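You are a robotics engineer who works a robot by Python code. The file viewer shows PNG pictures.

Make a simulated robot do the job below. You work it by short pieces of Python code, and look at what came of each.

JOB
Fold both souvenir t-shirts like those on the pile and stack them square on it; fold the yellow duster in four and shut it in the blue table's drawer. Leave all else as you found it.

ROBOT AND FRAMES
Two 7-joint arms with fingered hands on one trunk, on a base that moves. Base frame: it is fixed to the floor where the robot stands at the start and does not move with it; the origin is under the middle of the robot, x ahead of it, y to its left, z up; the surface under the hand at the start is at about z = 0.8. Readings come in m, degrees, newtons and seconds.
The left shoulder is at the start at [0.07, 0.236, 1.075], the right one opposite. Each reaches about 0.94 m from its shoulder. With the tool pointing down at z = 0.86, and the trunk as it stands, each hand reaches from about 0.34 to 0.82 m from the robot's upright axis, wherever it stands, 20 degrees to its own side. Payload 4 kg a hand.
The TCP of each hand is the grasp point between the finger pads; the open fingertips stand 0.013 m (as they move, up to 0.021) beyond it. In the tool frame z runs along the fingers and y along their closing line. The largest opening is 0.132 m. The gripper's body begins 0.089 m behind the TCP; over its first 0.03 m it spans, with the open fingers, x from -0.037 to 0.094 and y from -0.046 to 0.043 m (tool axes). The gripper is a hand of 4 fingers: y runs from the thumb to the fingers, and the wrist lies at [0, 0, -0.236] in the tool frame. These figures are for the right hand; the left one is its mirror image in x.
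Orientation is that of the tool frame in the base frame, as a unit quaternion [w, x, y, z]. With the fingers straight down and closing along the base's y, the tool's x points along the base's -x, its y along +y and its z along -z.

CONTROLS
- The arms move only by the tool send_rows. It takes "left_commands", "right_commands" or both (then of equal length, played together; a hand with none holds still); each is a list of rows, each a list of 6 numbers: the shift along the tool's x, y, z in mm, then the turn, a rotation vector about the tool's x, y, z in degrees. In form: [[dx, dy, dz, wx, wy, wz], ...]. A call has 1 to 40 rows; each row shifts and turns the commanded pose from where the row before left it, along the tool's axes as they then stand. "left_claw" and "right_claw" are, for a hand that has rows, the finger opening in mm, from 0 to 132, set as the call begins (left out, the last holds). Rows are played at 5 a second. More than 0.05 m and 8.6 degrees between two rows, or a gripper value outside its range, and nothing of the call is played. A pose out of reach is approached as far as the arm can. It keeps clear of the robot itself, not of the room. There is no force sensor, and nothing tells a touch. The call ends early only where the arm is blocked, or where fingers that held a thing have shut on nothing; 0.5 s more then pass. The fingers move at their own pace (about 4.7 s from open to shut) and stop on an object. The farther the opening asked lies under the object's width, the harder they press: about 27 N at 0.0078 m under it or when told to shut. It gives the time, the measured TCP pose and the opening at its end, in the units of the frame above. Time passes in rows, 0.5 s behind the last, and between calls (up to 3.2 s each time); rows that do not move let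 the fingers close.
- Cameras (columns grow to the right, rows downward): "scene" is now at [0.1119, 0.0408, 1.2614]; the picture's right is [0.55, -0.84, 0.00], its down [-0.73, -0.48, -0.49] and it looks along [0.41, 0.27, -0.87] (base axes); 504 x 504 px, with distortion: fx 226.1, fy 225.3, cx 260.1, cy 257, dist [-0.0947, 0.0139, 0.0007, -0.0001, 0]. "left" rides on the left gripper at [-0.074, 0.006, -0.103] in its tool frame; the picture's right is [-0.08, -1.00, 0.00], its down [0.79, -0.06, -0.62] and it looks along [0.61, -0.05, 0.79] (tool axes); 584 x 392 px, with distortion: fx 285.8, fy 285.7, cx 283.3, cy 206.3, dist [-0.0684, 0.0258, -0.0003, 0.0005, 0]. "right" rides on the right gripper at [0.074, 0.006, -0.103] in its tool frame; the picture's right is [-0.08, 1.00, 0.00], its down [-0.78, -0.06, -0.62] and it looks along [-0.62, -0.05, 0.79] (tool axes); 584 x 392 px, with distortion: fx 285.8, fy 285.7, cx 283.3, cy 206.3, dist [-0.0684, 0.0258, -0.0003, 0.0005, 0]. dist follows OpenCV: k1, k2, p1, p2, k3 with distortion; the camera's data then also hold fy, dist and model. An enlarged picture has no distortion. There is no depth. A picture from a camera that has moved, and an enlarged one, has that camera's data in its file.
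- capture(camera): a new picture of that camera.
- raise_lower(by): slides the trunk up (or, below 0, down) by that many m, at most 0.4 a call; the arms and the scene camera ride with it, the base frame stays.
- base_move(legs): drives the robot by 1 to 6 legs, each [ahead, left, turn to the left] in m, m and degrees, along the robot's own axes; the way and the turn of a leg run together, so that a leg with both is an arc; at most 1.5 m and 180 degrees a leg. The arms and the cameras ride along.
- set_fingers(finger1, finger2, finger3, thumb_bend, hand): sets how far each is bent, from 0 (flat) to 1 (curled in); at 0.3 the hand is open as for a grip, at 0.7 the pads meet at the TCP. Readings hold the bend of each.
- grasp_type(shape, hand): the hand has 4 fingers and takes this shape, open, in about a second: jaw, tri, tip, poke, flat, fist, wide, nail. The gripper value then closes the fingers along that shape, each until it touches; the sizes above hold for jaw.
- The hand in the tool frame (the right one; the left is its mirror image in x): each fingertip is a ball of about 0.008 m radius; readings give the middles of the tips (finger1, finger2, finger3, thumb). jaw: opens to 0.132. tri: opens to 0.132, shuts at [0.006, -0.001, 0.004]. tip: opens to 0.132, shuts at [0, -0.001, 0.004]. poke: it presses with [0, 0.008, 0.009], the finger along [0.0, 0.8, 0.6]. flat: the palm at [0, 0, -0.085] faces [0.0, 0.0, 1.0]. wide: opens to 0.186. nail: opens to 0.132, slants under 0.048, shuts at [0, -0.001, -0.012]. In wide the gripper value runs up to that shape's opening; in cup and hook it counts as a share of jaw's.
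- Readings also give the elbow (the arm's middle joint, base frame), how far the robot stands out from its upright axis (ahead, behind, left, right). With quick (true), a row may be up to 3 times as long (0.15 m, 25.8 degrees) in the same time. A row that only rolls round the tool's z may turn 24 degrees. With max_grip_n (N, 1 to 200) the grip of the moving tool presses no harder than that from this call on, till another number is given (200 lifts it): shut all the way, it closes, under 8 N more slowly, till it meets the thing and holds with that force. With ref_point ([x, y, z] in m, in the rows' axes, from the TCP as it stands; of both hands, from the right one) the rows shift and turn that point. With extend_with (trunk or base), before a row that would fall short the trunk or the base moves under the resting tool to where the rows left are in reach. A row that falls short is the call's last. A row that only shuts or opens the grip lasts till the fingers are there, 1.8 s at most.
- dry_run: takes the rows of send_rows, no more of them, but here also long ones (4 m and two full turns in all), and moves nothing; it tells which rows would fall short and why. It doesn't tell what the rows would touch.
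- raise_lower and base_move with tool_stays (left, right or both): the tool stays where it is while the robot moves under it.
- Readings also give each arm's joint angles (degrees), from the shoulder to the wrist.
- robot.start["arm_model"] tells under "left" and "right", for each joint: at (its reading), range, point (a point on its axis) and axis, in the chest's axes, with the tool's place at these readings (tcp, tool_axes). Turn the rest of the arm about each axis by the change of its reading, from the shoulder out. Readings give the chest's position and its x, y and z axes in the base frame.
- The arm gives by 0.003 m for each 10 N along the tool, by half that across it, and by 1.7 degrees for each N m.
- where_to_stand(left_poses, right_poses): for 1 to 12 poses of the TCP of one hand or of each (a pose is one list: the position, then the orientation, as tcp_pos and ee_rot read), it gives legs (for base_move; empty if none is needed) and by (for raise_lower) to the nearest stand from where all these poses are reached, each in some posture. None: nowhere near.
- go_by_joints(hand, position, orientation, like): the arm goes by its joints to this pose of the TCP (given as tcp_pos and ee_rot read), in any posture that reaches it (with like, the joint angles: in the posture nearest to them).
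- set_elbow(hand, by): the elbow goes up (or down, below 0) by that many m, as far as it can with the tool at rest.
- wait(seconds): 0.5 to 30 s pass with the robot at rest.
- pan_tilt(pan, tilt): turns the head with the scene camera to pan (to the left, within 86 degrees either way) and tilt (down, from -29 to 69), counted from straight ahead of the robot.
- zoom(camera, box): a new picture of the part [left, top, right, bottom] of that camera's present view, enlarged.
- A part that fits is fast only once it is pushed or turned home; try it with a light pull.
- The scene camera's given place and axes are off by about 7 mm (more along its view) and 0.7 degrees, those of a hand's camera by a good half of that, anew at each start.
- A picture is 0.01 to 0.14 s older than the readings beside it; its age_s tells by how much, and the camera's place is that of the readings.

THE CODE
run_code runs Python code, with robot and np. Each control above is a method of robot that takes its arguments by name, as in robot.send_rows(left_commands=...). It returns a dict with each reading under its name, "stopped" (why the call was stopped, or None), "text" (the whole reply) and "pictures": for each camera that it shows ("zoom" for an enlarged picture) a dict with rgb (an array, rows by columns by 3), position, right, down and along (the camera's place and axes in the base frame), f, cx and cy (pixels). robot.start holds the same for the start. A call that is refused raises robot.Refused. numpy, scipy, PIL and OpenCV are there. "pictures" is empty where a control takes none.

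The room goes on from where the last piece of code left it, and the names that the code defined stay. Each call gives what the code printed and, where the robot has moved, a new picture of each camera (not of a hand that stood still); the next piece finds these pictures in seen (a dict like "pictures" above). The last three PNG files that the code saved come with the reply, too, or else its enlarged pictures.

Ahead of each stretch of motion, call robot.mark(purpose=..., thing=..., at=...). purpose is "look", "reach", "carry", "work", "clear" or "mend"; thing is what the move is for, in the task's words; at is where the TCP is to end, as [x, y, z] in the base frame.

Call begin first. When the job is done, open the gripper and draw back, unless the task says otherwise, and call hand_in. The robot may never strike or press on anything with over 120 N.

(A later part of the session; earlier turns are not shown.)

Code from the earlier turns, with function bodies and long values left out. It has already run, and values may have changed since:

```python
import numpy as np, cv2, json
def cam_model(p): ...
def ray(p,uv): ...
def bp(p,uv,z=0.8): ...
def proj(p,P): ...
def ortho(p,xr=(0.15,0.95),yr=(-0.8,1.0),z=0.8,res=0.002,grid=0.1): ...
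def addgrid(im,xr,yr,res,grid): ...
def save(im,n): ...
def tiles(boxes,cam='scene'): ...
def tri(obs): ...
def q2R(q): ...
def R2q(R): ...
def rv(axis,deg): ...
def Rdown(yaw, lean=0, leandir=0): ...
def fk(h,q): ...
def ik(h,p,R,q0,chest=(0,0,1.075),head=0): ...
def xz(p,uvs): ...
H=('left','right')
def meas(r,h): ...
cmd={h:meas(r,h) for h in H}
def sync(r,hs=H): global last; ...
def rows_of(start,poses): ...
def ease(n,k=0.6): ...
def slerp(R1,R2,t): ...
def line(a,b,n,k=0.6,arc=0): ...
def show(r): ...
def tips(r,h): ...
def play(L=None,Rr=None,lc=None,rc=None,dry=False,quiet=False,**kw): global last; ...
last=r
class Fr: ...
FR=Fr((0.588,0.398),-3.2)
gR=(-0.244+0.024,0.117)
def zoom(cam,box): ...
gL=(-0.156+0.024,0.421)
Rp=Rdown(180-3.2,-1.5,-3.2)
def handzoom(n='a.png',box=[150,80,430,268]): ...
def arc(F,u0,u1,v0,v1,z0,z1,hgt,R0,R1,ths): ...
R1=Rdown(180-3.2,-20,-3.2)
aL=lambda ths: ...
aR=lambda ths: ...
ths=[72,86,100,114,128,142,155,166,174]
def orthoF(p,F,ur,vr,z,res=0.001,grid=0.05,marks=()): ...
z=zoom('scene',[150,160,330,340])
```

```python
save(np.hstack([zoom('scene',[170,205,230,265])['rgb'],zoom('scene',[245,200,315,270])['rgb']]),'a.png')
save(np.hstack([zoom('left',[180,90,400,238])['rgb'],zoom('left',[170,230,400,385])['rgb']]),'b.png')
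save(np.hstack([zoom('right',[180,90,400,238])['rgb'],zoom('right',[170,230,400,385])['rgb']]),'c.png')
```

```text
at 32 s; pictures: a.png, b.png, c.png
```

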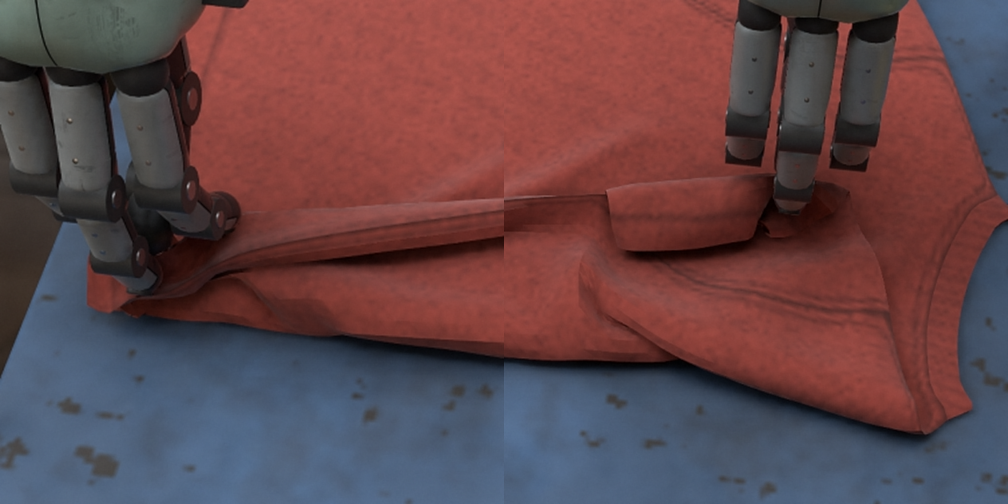

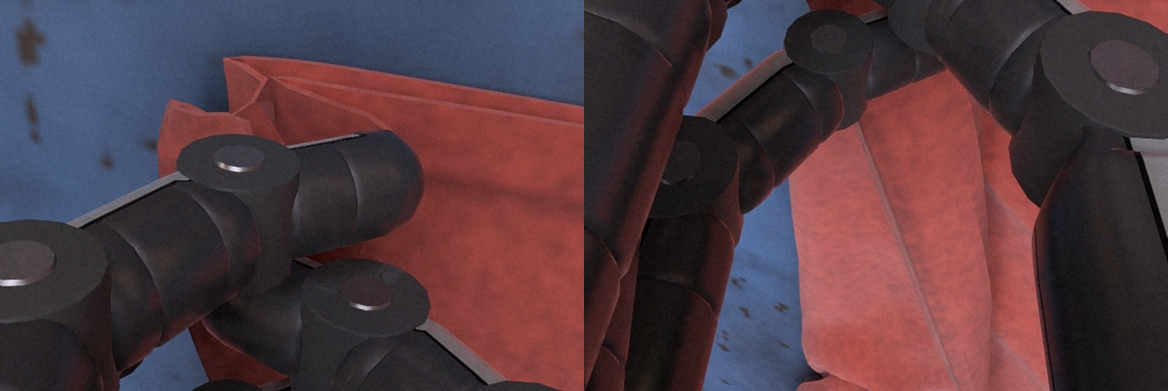

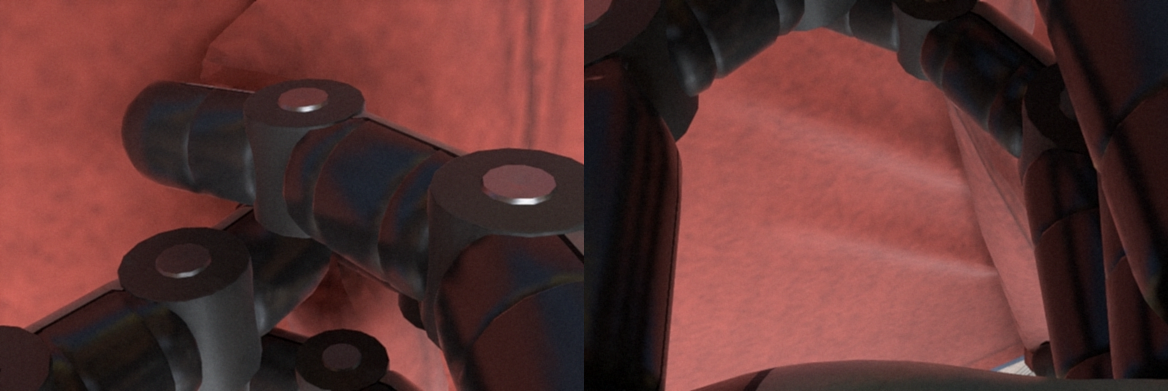

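```python
def qnow(h): return np.array(last[h+'_joint angles'],float)
for bx in (0.035,0.12):
  for cz in (1.225,1.32):
    for h,u,v in (('left',-0.07,0.421),('right',-0.015,0.117)):
        for lean in (-30,-45,-60):
            q,e,a=ik(h,FR.w(u,v,0.835),Rdown(176.8,lean,-3.2),qnow(h),(bx,0.55,cz))
            print(bx,cz,h,lean,q.round(0),round(e,1),round(a,1))
```

```text
0.035 1.225 left -30 [ 100.   16. -145.   65.  -71.   51.  -54.] 0.0 0.0
0.035 1.225 left -45 [  95.   10. -147.   55.  -84.   59.  -68.] 25.7 6.6
0.035 1.225 left -60 [  95.   11. -147.   61.  -84.   61.  -65.] 63.2 16.2
0.035 1.225 right -30 [  93.  -13. -147.   41.  -67.   69.  -34.] 5.9 1.4
0.035 1.225 right -45 [  94.  -10. -147.   46.  -62.   76.  -30.] 37.7 8.9
0.035 1.225 right -60 [  93.   -6. -147.   51.  -48.   85.  -16.] 66.8 16.1
0.035 1.32 left -30 [  86.   12. -144.   49.  -70.   48.  -59.] 0.0 0.0
0.035 1.32 left -45 [  80.    6. -147.   38.  -84.   57.  -73.] 30.9 7.2
0.035 1.32 left -60 [  82.    8. -147.   46.  -84.   58.  -70.] 67.4 16.7
0.035 1.32 right -30 [  81.  -14. -147.   32.  -62.   63.  -33.] 15.1 3.3
0.035 1.32 right -45 [  83.  -11. -147.   37.  -60.   70.  -31.] 47.5 10.8
0.035 1.32 right -60 [  83.   -7. -147.   42.  -53.   78.  -24.] 78.1 18.4
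0.12 1.225 left -30 [ 104.   30. -136.   91.  -70.   36.  -41.] 0.0 0.0
0.12 1.225 left -45 [  97.   15. -147.   70.  -80.   57.  -60.] 0.0 0.0
0.12 1.225 left -60 [  95.   14. -147.   70.  -84.   61.  -62.] 34.2 8.7
0.12 1.225 right -30 [  98.    1. -130.   72.  -63.   49.  -18.] 0.0 0.0
0.12 1.225 right -45 [  93.  -12. -147.   52.  -67.   77.  -32.] 4.7 1.1
0.12 1.225 right -60 [  93.   -7. -147.   57.  -56.   84.  -23.] 35.1 8.3
0.12 1.32 left -30 [  89.   28. -132.   79.  -69.   29.  -46.] 0.0 0.0
0.12 1.32 left -45 [  81.    9. -147.   50.  -81.   56.  -67.] 0.0 0.0
0.12 1.32 left -60 [  81.   10. -147.   54.  -84.   58.  -68.] 36.2 9.3
0.12 1.32 right -30 [  85.   -4. -131.   57.  -65.   44.  -25.] 0.0 0.0
0.12 1.32 right -45 [  81.  -12. -147.   41.  -66.   71.  -34.] 14.8 3.4
0.12 1.32 right -60 [  82.   -9. -147.   47.  -60.   78.  -28.] 46.3 11.0
at 32 s; pictures: none, as the robot has not moved
```

```python
robot.mark(purpose='mend',thing='set the near fold of the red t-shirt 2 cm further out',at=list(FR.w(-0.03,gR[1],0.838)))
r=robot.base_move(legs=[[0.085,0.0,0.0]],tool_stays='both');sync(r);show(r)
def via(start,pts,ns):
    out=[];a=start
    for b,n in zip(pts,ns): out+=line(a,b,n,k=0.3);a=b
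    return out
R2=Rdown(176.8,-35,-3.2)
L=via(cmd['left'],[(FR.w(-0.075,0.421,0.858),R1),(FR.w(-0.112,0.421,0.856),R1),(FR.w(-0.098,0.421,0.848),R2)],[3,4,4])
Rr=via(cmd['right'],[(FR.w(-0.045,0.117,0.905),R1),(FR.w(-0.115,0.115,0.925),R1),(FR.w(-0.060,0.112,0.875),R2)],[3,4,4])
r=play(L,Rr)
z=zoom('scene',[140,180,340,380]);save(z['rgb'],'b.png')
save(orthoF(z,FR,(-0.2,0.3),(-0.05,0.52),0.808,0.0007,marks=(-0.099,0.079)),'a.png')
```

```text
t 34.9 stopped None base [0.1185, 0.5479, -0.2] chest [0.1212, 0.5504, 1.2254]
left tcp [0.5647 0.8201 0.8321] err mm [0. 0. 0.] deg [0. 0. 0.] open 0.0 bend [0.79, 0.63, 0.79, 0.9] q [99.1, 40.1, -121.1, 97.0, -76.1, 19.0, -39.7]
   tips z [0.8295 0.8264 0.8298 0.8334] tool [ 0.0004  0.0154  0.0114 -0.0001  0.004   0.    ]
right tcp [0.6212 0.5119 0.8405] err mm [0. 0. 0.] deg [0. 0. 0.] open 0.0 bend [0.79, 0.65, 0.78, 0.74] q [100.0, 3.7, -125.1, 74.8, -64.5, 36.7, -16.6]
   tips z [0.8385 0.8362 0.8383 0.841 ] tool [-0.0001  0.0138  0.0094  0.0001 -0.0006 -0.0007]
t 37.6 stopped None base [0.1186, 0.5479, -0.2] chest [0.1203, 0.5498, 1.2241]
left tcp [0.5126 0.8231 0.8482] err mm [-1.1 -0.7  0.2] deg [ 0.  -0.2 -0.1] open 0.0 bend [0.79, 0.63, 0.79, 0.9] q [103.3, 33.0, -132.4, 94.4, -77.0, 36.2, -42.1]
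   tips z [0.8424 0.8476 0.8424 0.8513] tool [ 0.0004  0.0154  0.0114  0.0001  0.005  -0.0003]
right tcp [0.5335 0.513  0.8759] err mm [-0.8 -0.2  0.9] deg [ 0.1 -0.3  0. ] open 0.0 bend [0.79, 0.65, 0.78, 0.74] q [100.1, 7.2, -120.7, 82.9, -70.4, 47.1, -15.3]
   tips z [0.8705 0.876  0.8715 0.8761] tool [-0.0001  0.0138  0.0094  0.0001 -0.0006 -0.0007]
at 38 s; pictures: scene, right, left, b.png, a.png
```

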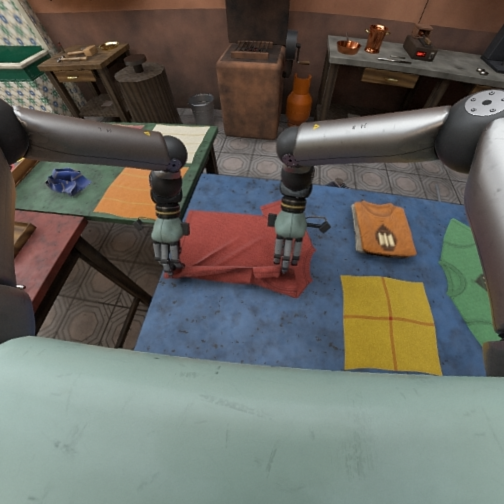

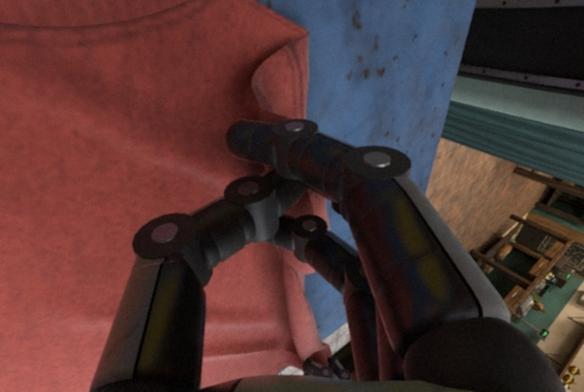

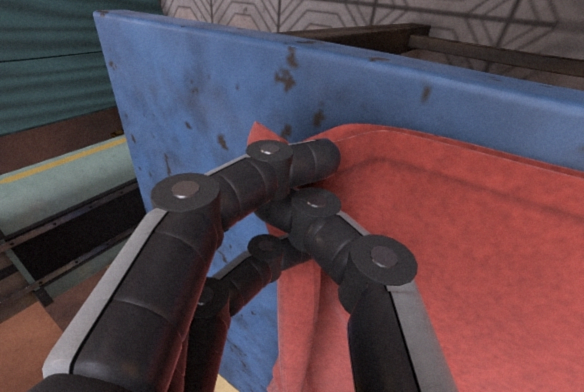

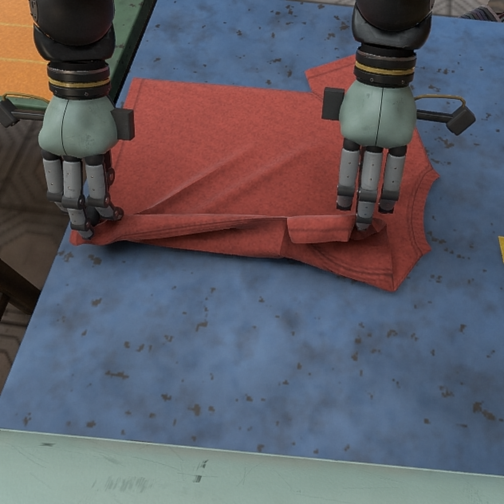

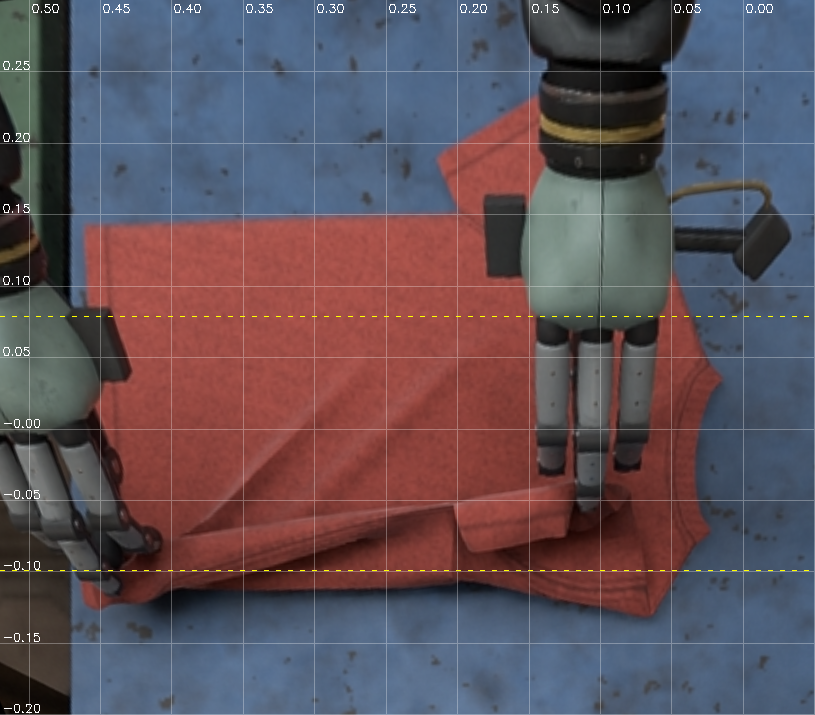

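```python
robot.mark(purpose='work',thing='lay the near side of the red t-shirt flat',at=list(FR.w(0.05,0.115,0.83)))
r=play(line(cmd['left'],(FR.w(-0.082,0.421,0.840),R2),3),line(cmd['right'],(FR.w(-0.030,0.113,0.842),R2),3),quiet=True)
R3=Rdown(176.8,-8,-3.2)
L=line(cmd['left'],(FR.w(-0.015,0.421,0.831),R3),9,k=0);Rr=line(cmd['right'],(FR.w(0.045,0.115,0.831),R3),9,k=0)
r=play(L,Rr,34,34)
def look(F=None,box=[140,180,340,380],ur=(-0.2,0.3),vr=(-0.05,0.52),z=0.808,marks=()):
    global Z
    Z=zoom('scene',box);save(Z['rgb'],'b.png')
    save(orthoF(Z,F,ur,vr,z,0.0007,marks=marks),'a.png')
look(FR,marks=(-0.108,0.07))
```

```text
t 42.0 stopped None base [0.1186, 0.5479, -0.2] chest [0.1207, 0.5504, 1.2258]
left tcp [0.5969 0.819  0.8318] err mm [ 0.4 -0.2  0.8] deg [ 0.3 -0.2 -0.1] open 0.0325 bend [0.6, 0.6, 0.6, 0.6] q [103.9, 42.0, -125.7, 102.8, -66.9, 10.5, -35.1]
   tips z [0.8306 0.8288 0.83   0.8247] tool [ 0.0004  0.0249  0.0064  0.0003 -0.0266  0.0035]
right tcp [0.6384 0.5109 0.8334] err mm [-0.9  0.6  2.4] deg [ 0.  -0.1 -0.1] open 0.0344 bend [0.6, 0.59, 0.6, 0.59] q [101.2, 7.4, -123.4, 84.0, -60.5, 21.7, -10.0]
   tips z [0.8321 0.8313 0.832  0.8269] tool [ 0.0001  0.0262  0.0057  0.0003 -0.0273  0.0028]
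at 42 s; pictures: scene, right, left, b.png, a.png
```

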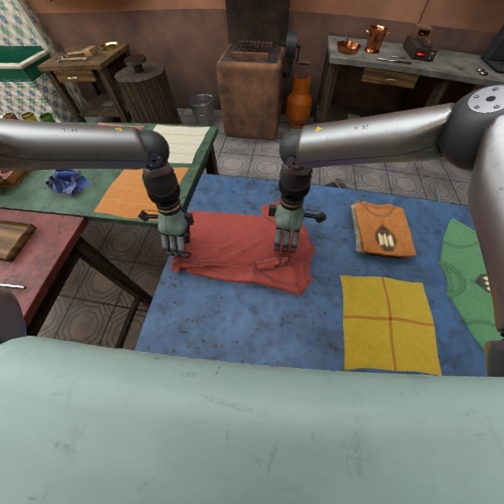

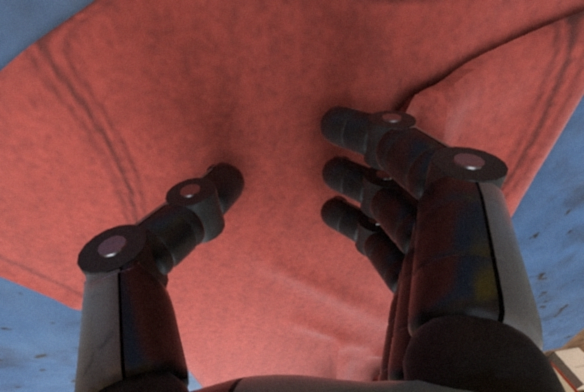

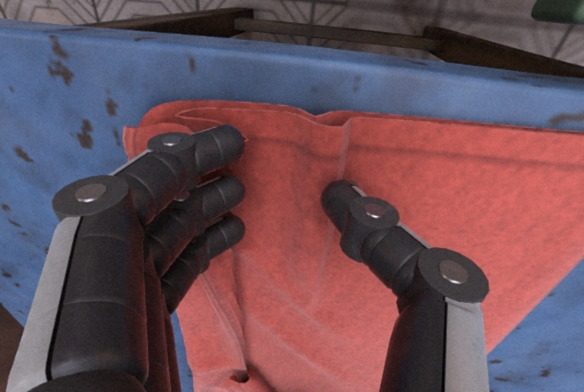

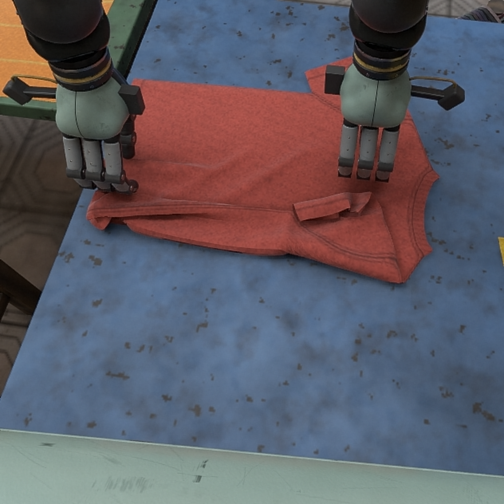

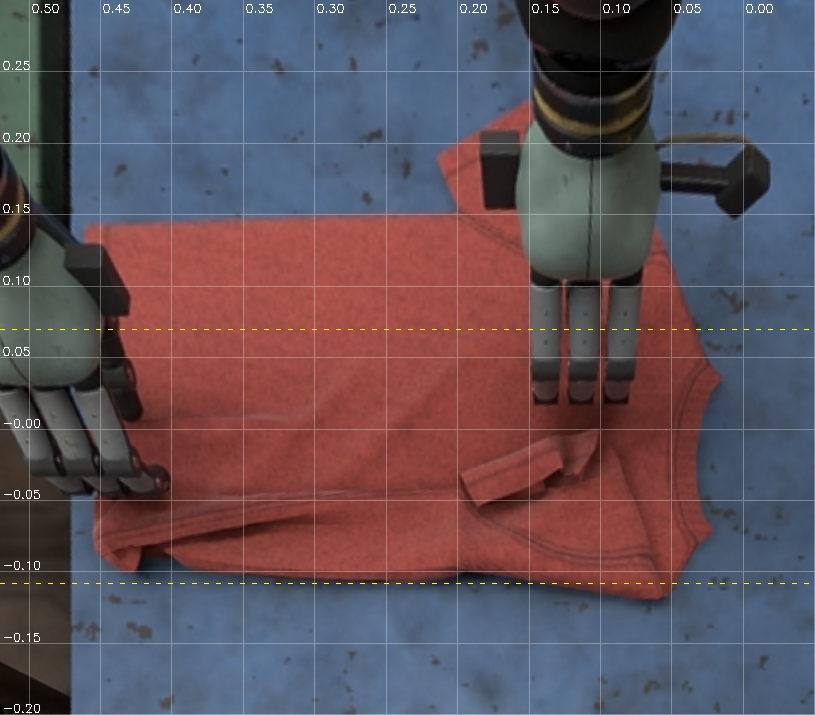

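```python
save(np.hstack([zoom('scene',[160,235,220,295])['rgb'],zoom('scene',[245,235,315,305])['rgb']]),'a.png')
save(np.hstack([zoom('left',[100,70,380,258])['rgb'],zoom('left',[150,230,400,392])['rgb']]),'b.png')
```

```text
at 42 s; pictures: a.png, b.png
```

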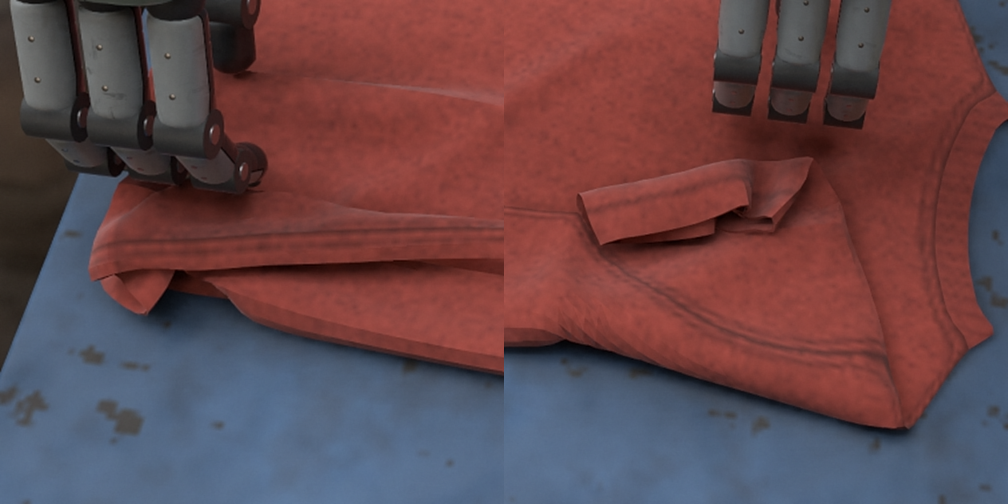

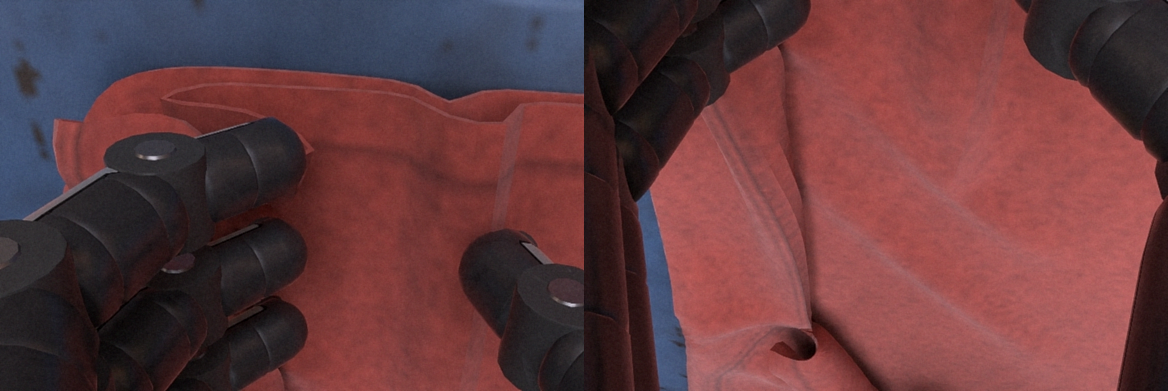

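```python
gL=(0.132,0.427);gR=(0.205,0.131)
robot.mark(purpose='reach',thing='the far sleeve and hem of the red t-shirt',at=list(FR.w(*gR,0.817)))
RL=Rdown(90-3.2-1.5)
L=line(cmd['left'],(FR.w(*gL,0.872),RL),13,arc=0.02);Rr=line(cmd['right'],(FR.w(*gR,0.845),Rdown(176.8,-1.5,-3.2)),13,arc=0.03)
d=play(L,Rr,dry=True)
if 'every row is in reach' in d['text']:
    r=play(L,Rr,None,28)
    r=robot.grasp_type(shape='tip',hand='left');last=r;print(r['left_fingertips'],r['left_opening'],r['left_bend'])
    look(FR,marks=(-0.108,0.07))
```

```text
every row is in reach
left fingertips at the last pose, as now bent (base frame): [[0.768, 0.84, 0.867], [0.745, 0.842, 0.866], [0.722, 0.844, 0.867], [0.741, 0.79, 0.868]]
right fingertips at the last pose, as now bent (base frame): [[0.773, 0.496, 0.843], [0.773, 0.519, 0.842], [0.775, 0.542, 0.843], [0.826, 0.516, 0.843]]
Traceback (most recent call last):
  File "code28", line 8, in <module>
    r=play(L,Rr,None,28)
  File "code11", line 37, in play
    r=robot.send_rows(**a,**kw);last=r
Refused: row 6 steps farther than a row can; nothing moved
at 42 s; pictures: scene
```

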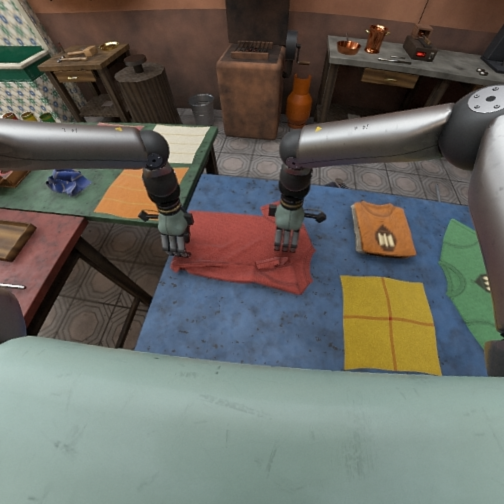

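```python
L=line(cmd['left'],(FR.w(*gL,0.872),RL),16,arc=0.02);Rr=line(cmd['right'],(FR.w(*gR,0.845),Rdown(176.8,-1.5,-3.2)),16,arc=0.03)
r=play(L,Rr,None,28)
r=robot.grasp_type(shape='tip',hand='left');last=r;print(r['left_fingertips'],r['left_opening'],r['left_bend'])
look(FR,marks=(-0.108,0.07))
```

```text
t 46.4 stopped None base [0.1186, 0.5479, -0.2] chest [0.1215, 0.5504, 1.2261]
left tcp [0.744  0.8166 0.8725] err mm [ 0.4 -0.4  0.5] deg [0.2 0.1 0.1] open 0.0325 bend [0.6, 0.6, 0.6, 0.6] q [105.4, 29.3, -127.6, 76.1, -63.9, 19.7, -137.5]
   tips z [0.8677 0.8662 0.8674 0.8689] tool [ 0.0004  0.0249  0.0064  0.0003 -0.0266  0.0035]
right tcp [0.8001 0.5161 0.8465] err mm [ 0.1 -1.3  1.5] deg [-0.2 -0.   0.2] open 0.0274 bend [0.61, 0.62, 0.62, 0.62] q [93.4, -14.3, -142.8, 31.1, -59.4, 46.9, -30.5]
   tips z [0.8424 0.8421 0.8416 0.8426] tool [-0.0004  0.0221  0.005   0.0003 -0.0228  0.0033]
[[-0.022, 0.0976, -0.008], [-0.001, 0.074, 0.0068], [0.0234, 0.0978, -0.0081], [-0.0002, -0.0714, 0.0042]] 0.1316 [0.05, 0.3, 0.05, 0.32]
at 47 s; pictures: scene, right, left, b.png, a.png
```

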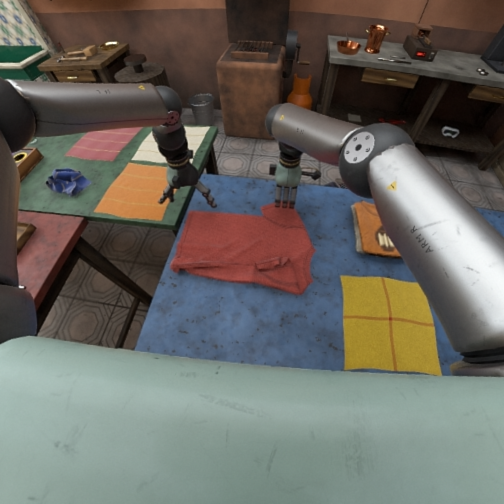

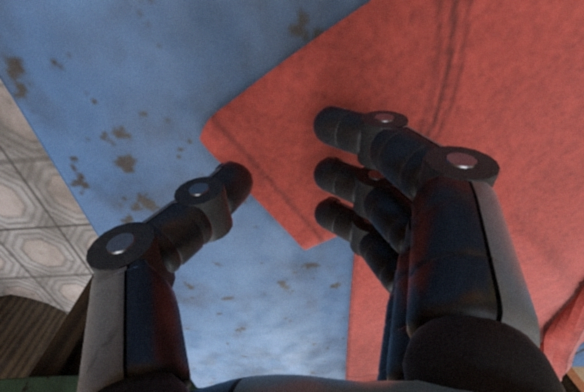

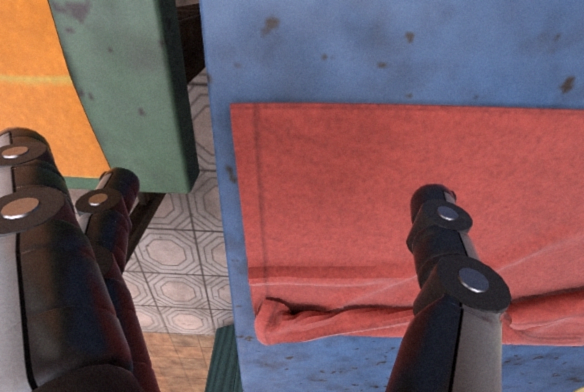

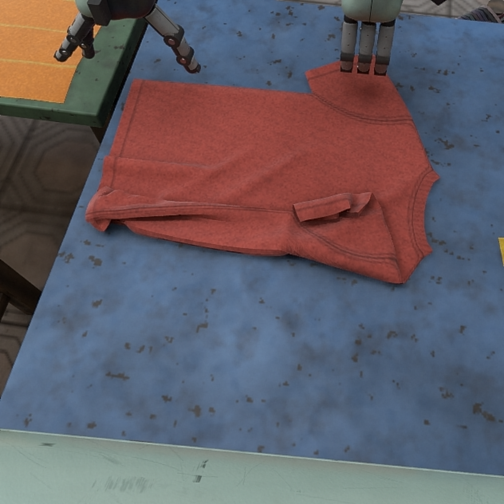

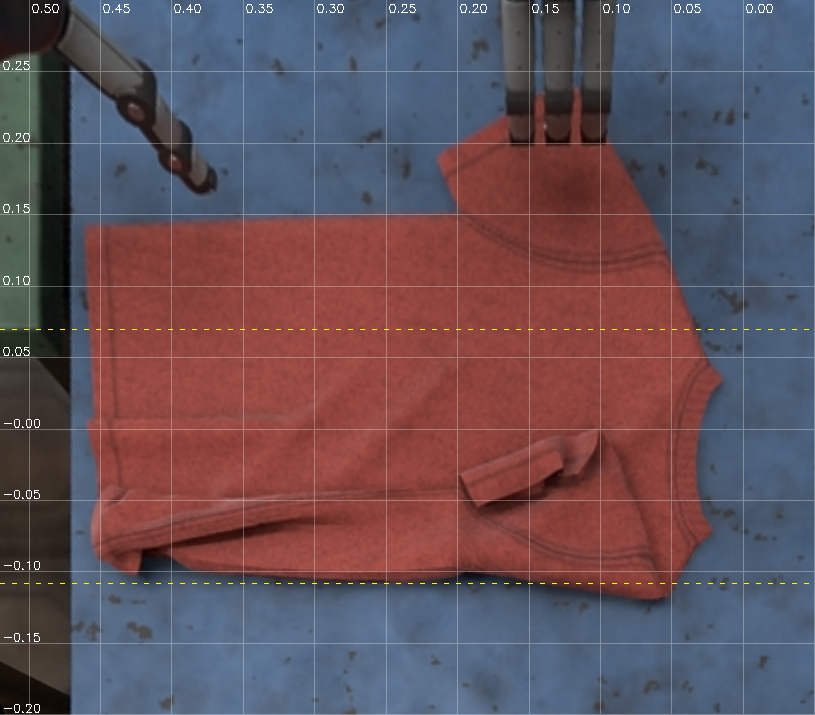

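```python
PD=dict(seen)
print('green corner',tri([(PD['left'],(184,179)),(Z,(99,113))]))
print('orange corner',tri([(PD['left'],(96,178)),(Z,(65,103))]))
print('hem corner',tri([(PD['left'],(230,102.5)),(Z,(133,80))]))
print(FR.uv(bp(PD['left'],[(230,102.5),(500,108)],0.804)))
print('sleeve',FR.uv(bp(PD['right'],[(200,134),(204,122),(305,248),(368,0)],0.806)))
print(tri([(PD['right'],(305,248)),(Z,(305,72))]))
```

```text
green corner (array([0.7014, 0.8931, 0.7918]), [0.0013599251396107937, 0.001359925139610764])
orange corner (array([0.7107, 0.9474, 0.8022]), [0.006875664889053116, 0.006875664889053415])
hem corner (array([0.7607, 0.8527, 0.7984]), [0.001614270424121394, 0.0016142704241212146])
[[0.1496 0.4611]
 [0.1569 0.2962]]
sleeve [[0.2474 0.1147]
 [0.2437 0.1083]
 [0.1936 0.2077]
 [0.1628 0.061 ]]
(array([0.7936, 0.6006, 0.8016]), [0.0011857650570733915, 0.0011857650570734864])
at 47 s; pictures: none, as the robot has not moved
```

```python
gL=(0.139,0.428);gR=(0.212,0.123)
Rp=Rdown(176.8,-1.0,-3.2)
L=line(cmd['left'],(FR.w(*gL,0.830),RL),17,k=0.3)+line((FR.w(*gL,0.830),RL),(FR.w(*gL,0.8160),RL),4,k=0.3)
Rr=line(cmd['right'],(FR.w(*gR,0.830),Rp),17,k=0.3)+line((FR.w(*gR,0.830),Rp),(FR.w(*gR,0.8165),Rp),4,k=0.3)
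r=play(L,Rr,28,None)
handzoom()
```

```text
t 52.2 stopped None base [0.1186, 0.5479, -0.2] chest [0.1215, 0.5503, 1.225]
left tcp [0.7512 0.8177 0.817 ] err mm [0.5 0.1 1. ] deg [0.2 0.1 0.1] open 0.0258 bend [0.01, 0.62, 0.01, 0.62] q [97.5, 27.8, -125.4, 69.6, -62.0, 16.6, -140.5]
   tips z [0.8296 0.8119 0.8286 0.8136] tool [ 0.      0.0204  0.0052 -0.0004 -0.0228  0.0033]
right tcp [0.8044 0.5093 0.8189] err mm [-2.1  0.3  2.4] deg [ 0.2 -0.1 -0.2] open 0.0274 bend [0.61, 0.62, 0.62, 0.62] q [89.8, -14.3, -144.2, 28.0, -56.8, 46.4, -30.2]
   tips z [0.8145 0.8142 0.8139 0.8152] tool [-0.0004  0.0221  0.005   0.0003 -0.0228  0.0033]
at 52 s; pictures: scene, right, left, a.png
```

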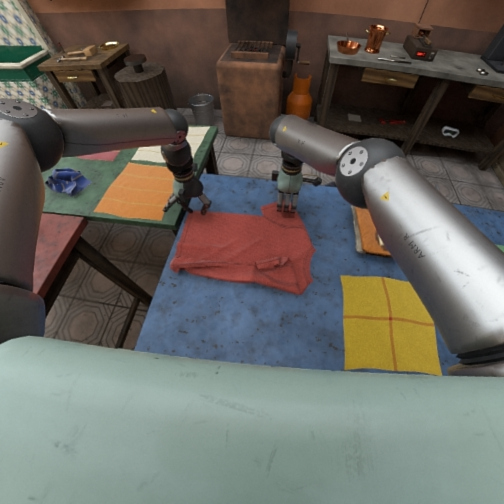

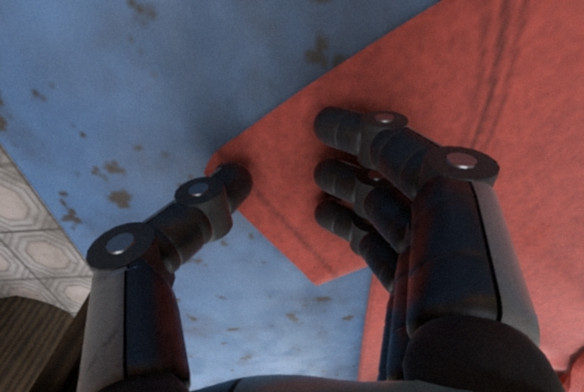

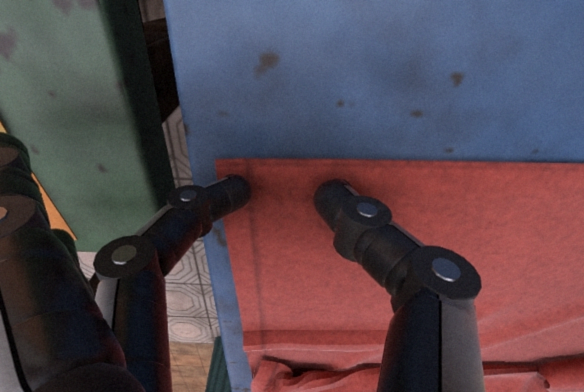

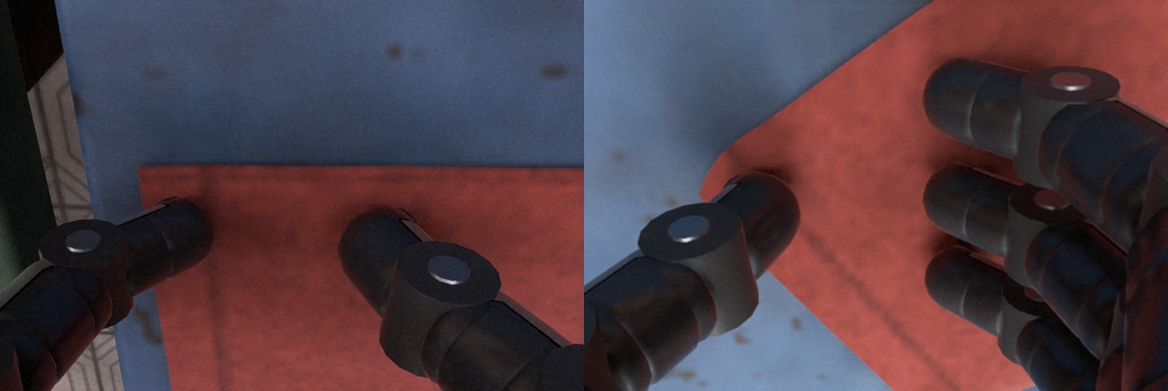

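```python
robot.mark(purpose='work',thing='pinch the far side of the red t-shirt',at=list(FR.w(gR[0]-0.012,gR[1],0.817)))
L=[(FR.w(gL[0],gL[1]-0.010*min(1,i/5),0.8143),RL) for i in range(1,9)]
Rr=[(FR.w(gR[0]-0.012*min(1,i/5),gR[1],0.8160),Rp) for i in range(1,9)]
r=play(L,Rr,1,1)
handzoom()
```

```text
t 54.3 stopped None base [0.1186, 0.5479, -0.2] chest [0.1204, 0.5501, 1.225]
left tcp [0.7507 0.8072 0.8173] err mm [ 0.6 -0.4  3. ] deg [ 0.2 -0.   0.1] open 0.0 bend [0.12, 0.69, 0.12, 0.7] q [97.3, 26.9, -124.9, 69.7, -62.1, 16.3, -139.5]
   tips z [0.8205 0.8106 0.8212 0.814 ] tool [ 0.0003  0.0091  0.0067  0.0006 -0.0076  0.0033]
right tcp [0.7943 0.5097 0.8195] err mm [-0.3  0.1  3.5] deg [ 0.3 -0.2 -0.1] open 0.0 bend [0.76, 0.69, 0.74, 0.7] q [91.5, -11.3, -137.9, 34.2, -59.2, 39.8, -30.9]
   tips z [0.8174 0.814  0.8176 0.8153] tool [ 0.      0.0088  0.0056  0.0007 -0.0086  0.0041]
at 55 s; pictures: scene, right, left, a.png
```

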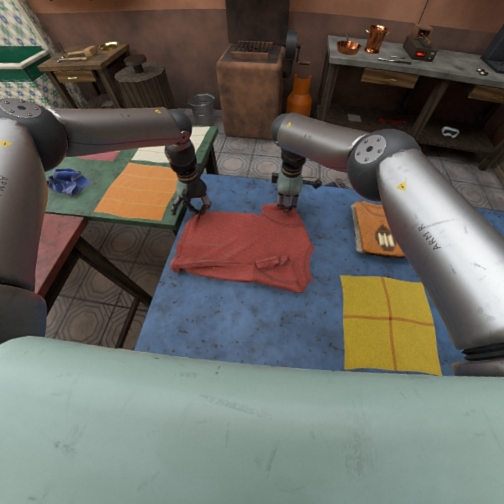

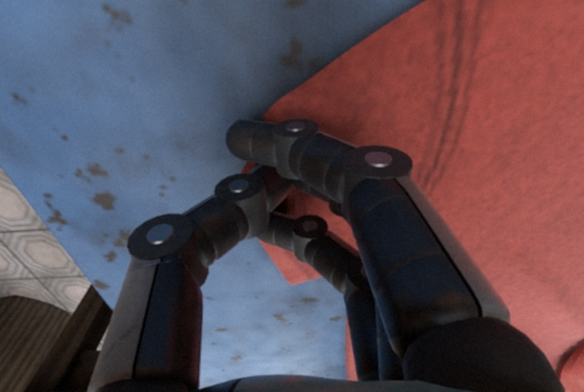

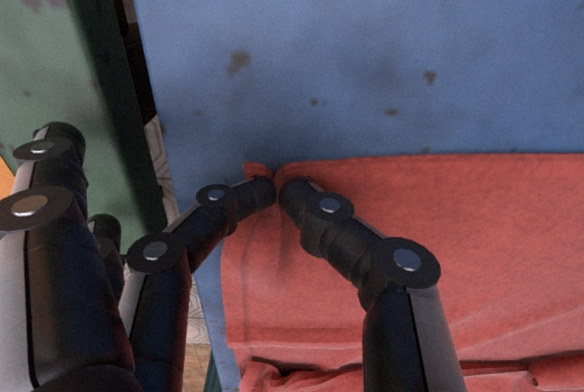

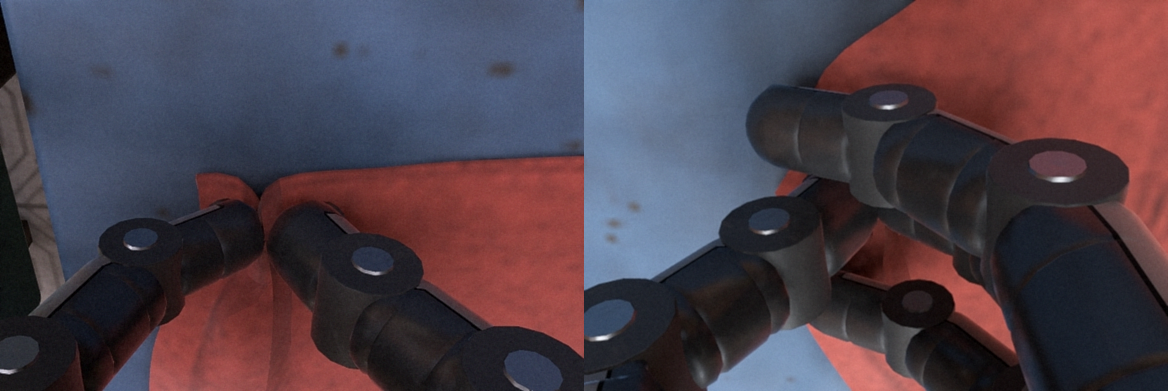

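```python
robot.mark(purpose='work',thing='fold the far side of the red t-shirt in',at=list(FR.w(-0.03,0.123,0.835)))
vL=0.418
L=via(cmd['left'],[(FR.w(0.135,vL,0.823),RL),(FR.w(0.098,vL,0.856),Rdown(85.3,12,-3.2))],[1,4])
Rr=via(cmd['right'],[(FR.w(0.195,0.123,0.825),Rp),(FR.w(0.120,0.121,0.892),Rdown(176.8,12,-3.2))],[1,4])
r=play(L,Rr)
look(FR,marks=(-0.108,0.07));handzoom('c.png')
```

```text
t 56.8 stopped None base [0.1186, 0.5479, -0.2] chest [0.1212, 0.5501, 1.2261]
left tcp [0.7085 0.8107 0.8568] err mm [-0.7  0.8  0.8] deg [-0.1  0.3  0.2] open 0.0 bend [0.26, 0.69, 0.27, 0.7] q [104.0, 42.4, -122.2, 98.3, -58.8, -2.4, -129.6]
   tips z [0.8581 0.8502 0.8497 0.8534] tool [ 0.0003  0.0091  0.0067  0.0006 -0.0076  0.0033]
right tcp [0.7132 0.5123 0.8935] err mm [-1.4  0.2  1.5] deg [-0.1  0.3 -0.2] open 0.0 bend [0.79, 0.64, 0.78, 0.72] q [104.7, 10.1, -116.4, 87.6, -65.0, 3.6, -9.2]
   tips z [0.8981 0.8825 0.8971 0.8934] tool [ 0.      0.0147  0.0082 -0.0003  0.0014 -0.0002]
at 57 s; pictures: scene, right, left, b.png, a.png, c.png
```

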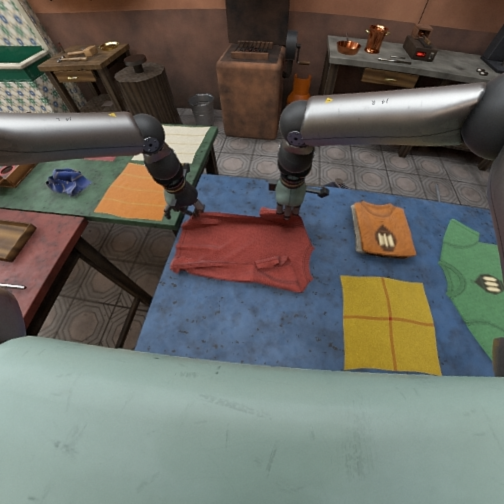

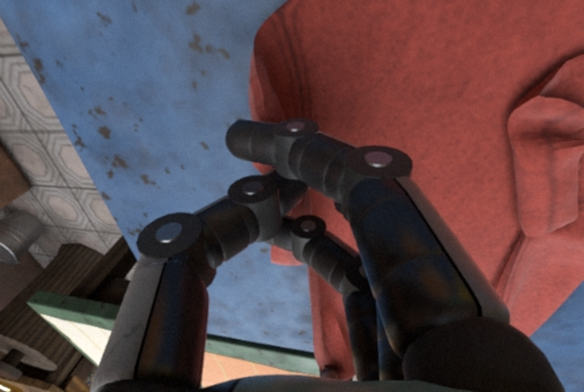

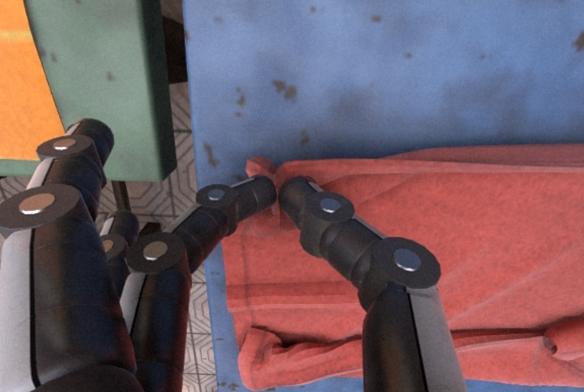

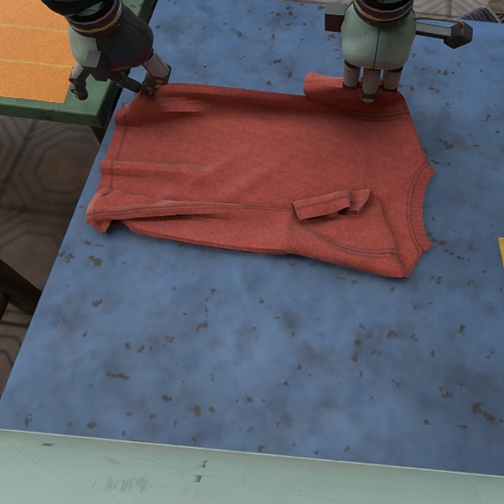

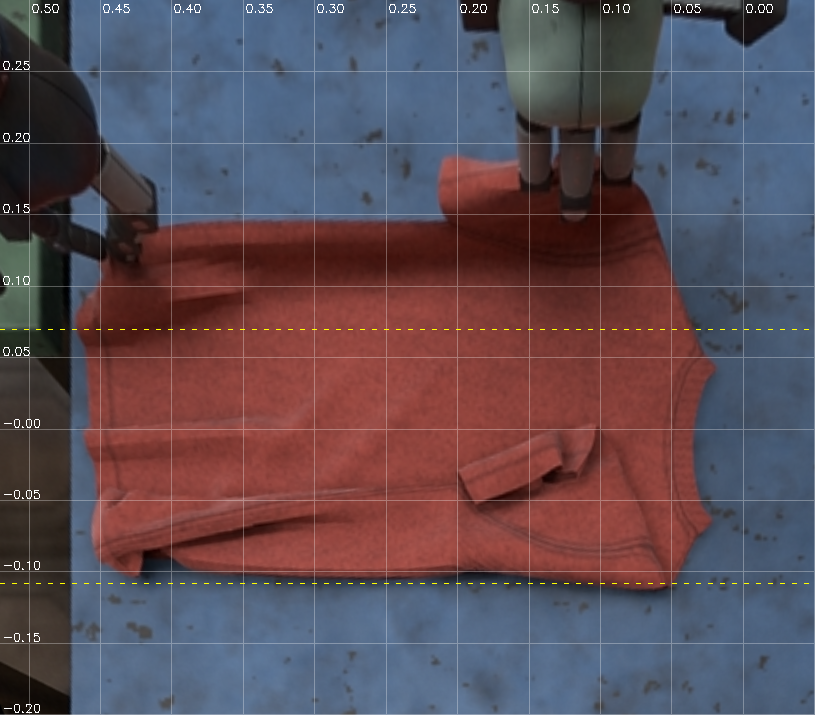

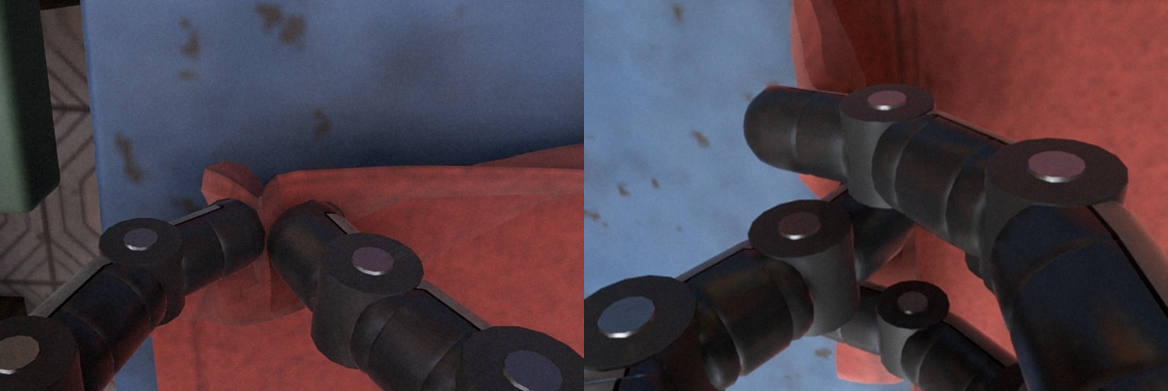

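```python
L=via(cmd['left'],[(FR.w(0.080,vL,0.868),Rdown(85.3,26,-3.2)),(FR.w(0.052,vL,0.842),Rdown(85.3,45,-3.2))],[3,5])
Rr=via(cmd['right'],[(FR.w(0.078,0.121,0.922),Rdown(176.8,22,-3.2)),(FR.w(0.0,0.123,0.858),Rdown(176.8,35,-3.2))],[3,5])
r=play(L,Rr)
look(FR,marks=(-0.104,0.074));handzoom('c.png')
```

```text
t 59.8 stopped None base [0.1186, 0.5479, -0.2] chest [0.1199, 0.5507, 1.2249]
left tcp [0.6624 0.8132 0.8415] err mm [-0.9  0.8 -0.5] deg [ 0.  -0.  -0.1] open 0.0 bend [0.27, 0.69, 0.27, 0.7] q [92.0, 64.3, -127.9, 126.1, -17.1, -50.5, -154.2]
   tips z [0.8563 0.8367 0.8246 0.8386] tool [ 0.0003  0.0091  0.0067  0.0006 -0.0076  0.0033]
right tcp [0.5939 0.5215 0.86  ] err mm [-1.   0.7  2. ] deg [0.2 0.1 0. ] open 0.0 bend [0.79, 0.64, 0.78, 0.72] q [104.5, 0.3, -123.4, 121.1, -73.0, -33.8, 34.7]
   tips z [0.8689 0.8449 0.8669 0.8594] tool [ 0.      0.0147  0.0082 -0.0003  0.0014 -0.0002]
at 60 s; pictures: scene, right, left, b.png, a.png, c.png
```

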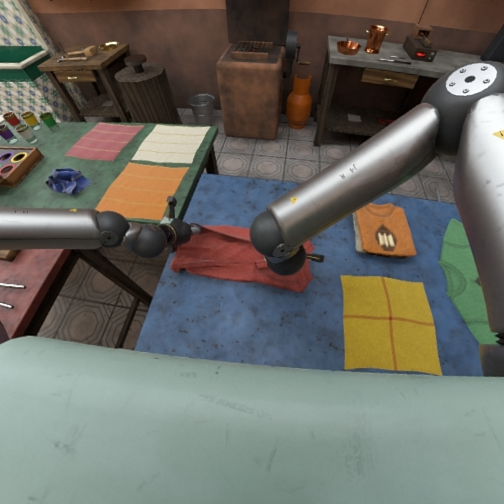

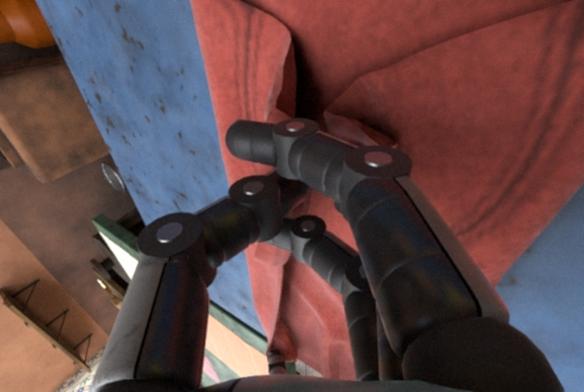

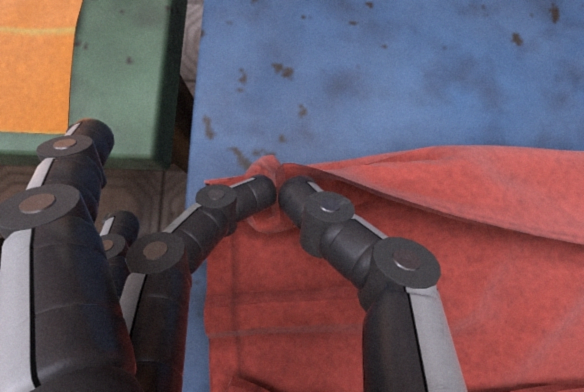

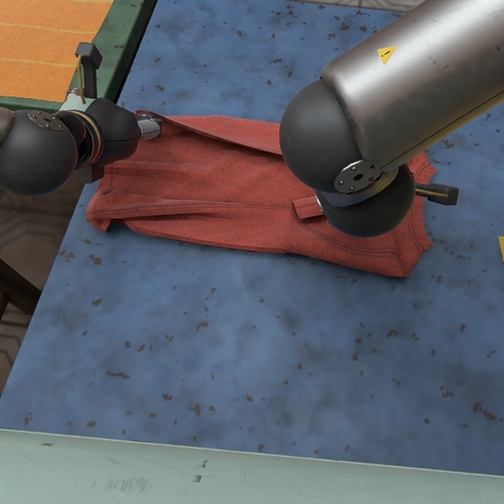

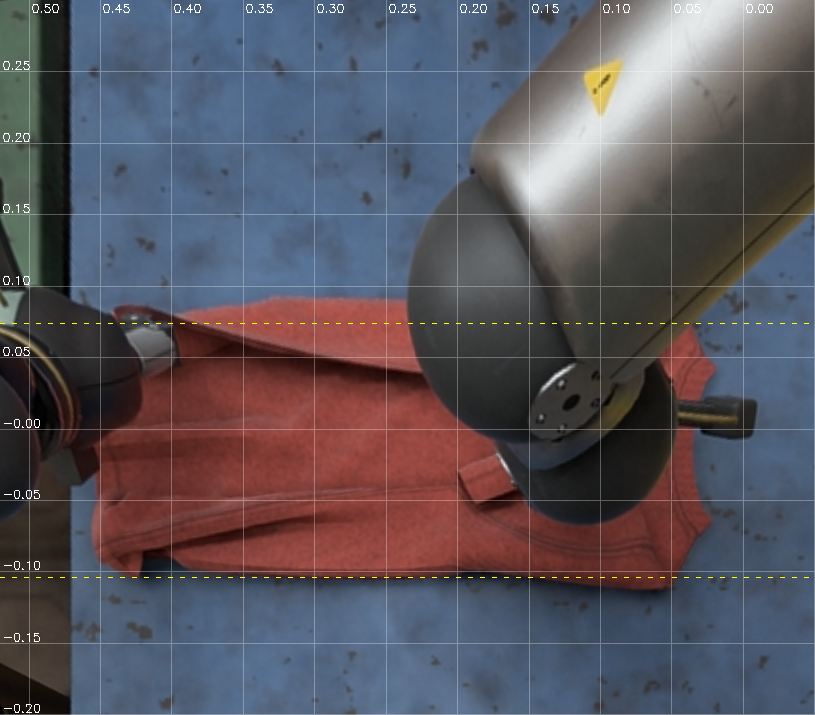

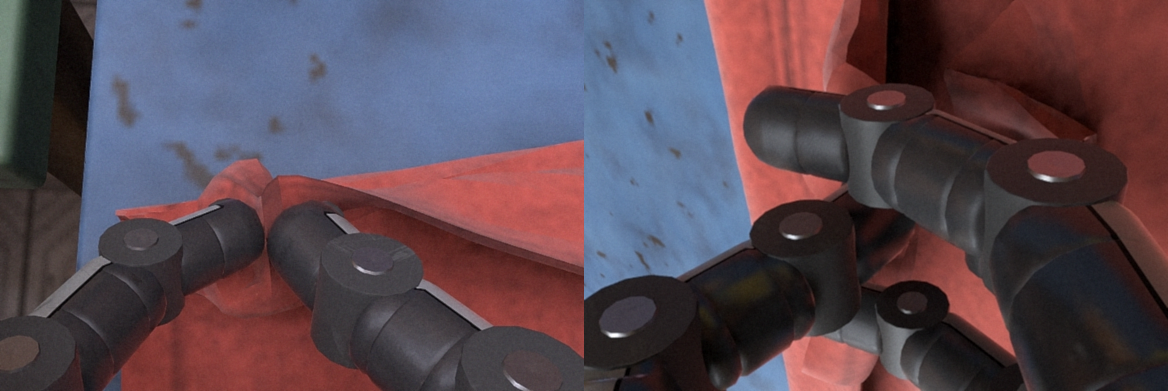

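```python
print(FR.uv(bp(seen['left'],[(203,183),(350,160),(440,146),(583,151),(207,335),(208,250)],0.812)))
print(FR.uv(bp(seen['right'],[(193,0),(205,70),(226,145),(250,290),(583,180),(500,280)],0.812)))
print(FR.uv(bp(Z,[(215,114),(280,122),(200,245),(290,254),(405,276)],0.812)))
```

```text
[[ 0.0608  0.463 ]
 [ 0.0774  0.3819]
 [ 0.0887  0.3284]
 [ 0.0907  0.2376]
 [-0.0195  0.4559]
 [ 0.0245  0.4579]]
[[ 0.0882  0.0492]
 [ 0.0912  0.0869]
 [ 0.0866  0.1391]
 [ 0.1015  0.3296]
 [-0.1027  0.1114]
 [-0.0978  0.1742]]
[[ 0.0903  0.3267]
 [ 0.0893  0.2349]
 [-0.1069  0.3009]
 [-0.1034  0.1913]
 [-0.1121  0.0533]]
at 60 s; pictures: none, as the robot has not moved
```

```python
L=line(cmd['left'],(FR.w(0.052,vL,0.836),Rdown(85.3,45,-3.2)),4)
Rr=line(cmd['right'],(FR.w(-0.036,0.123,0.845),Rdown(176.8,35,-3.2)),4)
r=play(L,Rr,quiet=True)
robot.mark(purpose='clear',thing='let go of the far side of the red t-shirt',at=list(FR.w(-0.06,0.10,0.91)))
L=via(cmd['left'],[(FR.w(0.040,vL,0.838),Rdown(85.3,45,-3.2)),(FR.w(-0.02,vL,0.90),Rdown(100,25,-3.2))],[5,5])
Rr=via(cmd['right'],[(FR.w(-0.050,0.123,0.852),Rdown(176.8,32,-3.2)),(FR.w(-0.03,0.07,0.91),Rdown(190,5,-3.2))],[5,5])
r=play(L,Rr,40,40)
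look(FR,marks=(-0.104,0.074))
```

```text
t 65.1 stopped None base [0.1186, 0.5479, -0.2] chest [0.1198, 0.5504, 1.2262]
left tcp [0.5918 0.8161 0.9004] err mm [ 0.4 -0.4  0.4] deg [-0.  0. -0.] open 0.0412 bend [0.05, 0.58, 0.0, 0.58] q [106.5, 63.1, -117.5, 134.5, -64.7, -26.4, -103.6]
   tips z [0.9076 0.8936 0.8925 0.8995] tool [-0.0004  0.0278  0.0047 -0.0001 -0.0295  0.0042]
right tcp [0.5614 0.4689 0.9117] err mm [-0.6 -0.7  1.7] deg [ 0.2 -0.1 -0.2] open 0.0392 bend [0.58, 0.58, 0.58, 0.58] q [113.9, 20.8, -118.3, 120.3, -63.0, 4.7, -3.8]
   tips z [0.9047 0.9044 0.9042 0.9099] tool [ 0.0002  0.0281  0.0049  0.0005 -0.0301  0.0044]
at 65 s; pictures: scene, right, left, b.png, a.png
```

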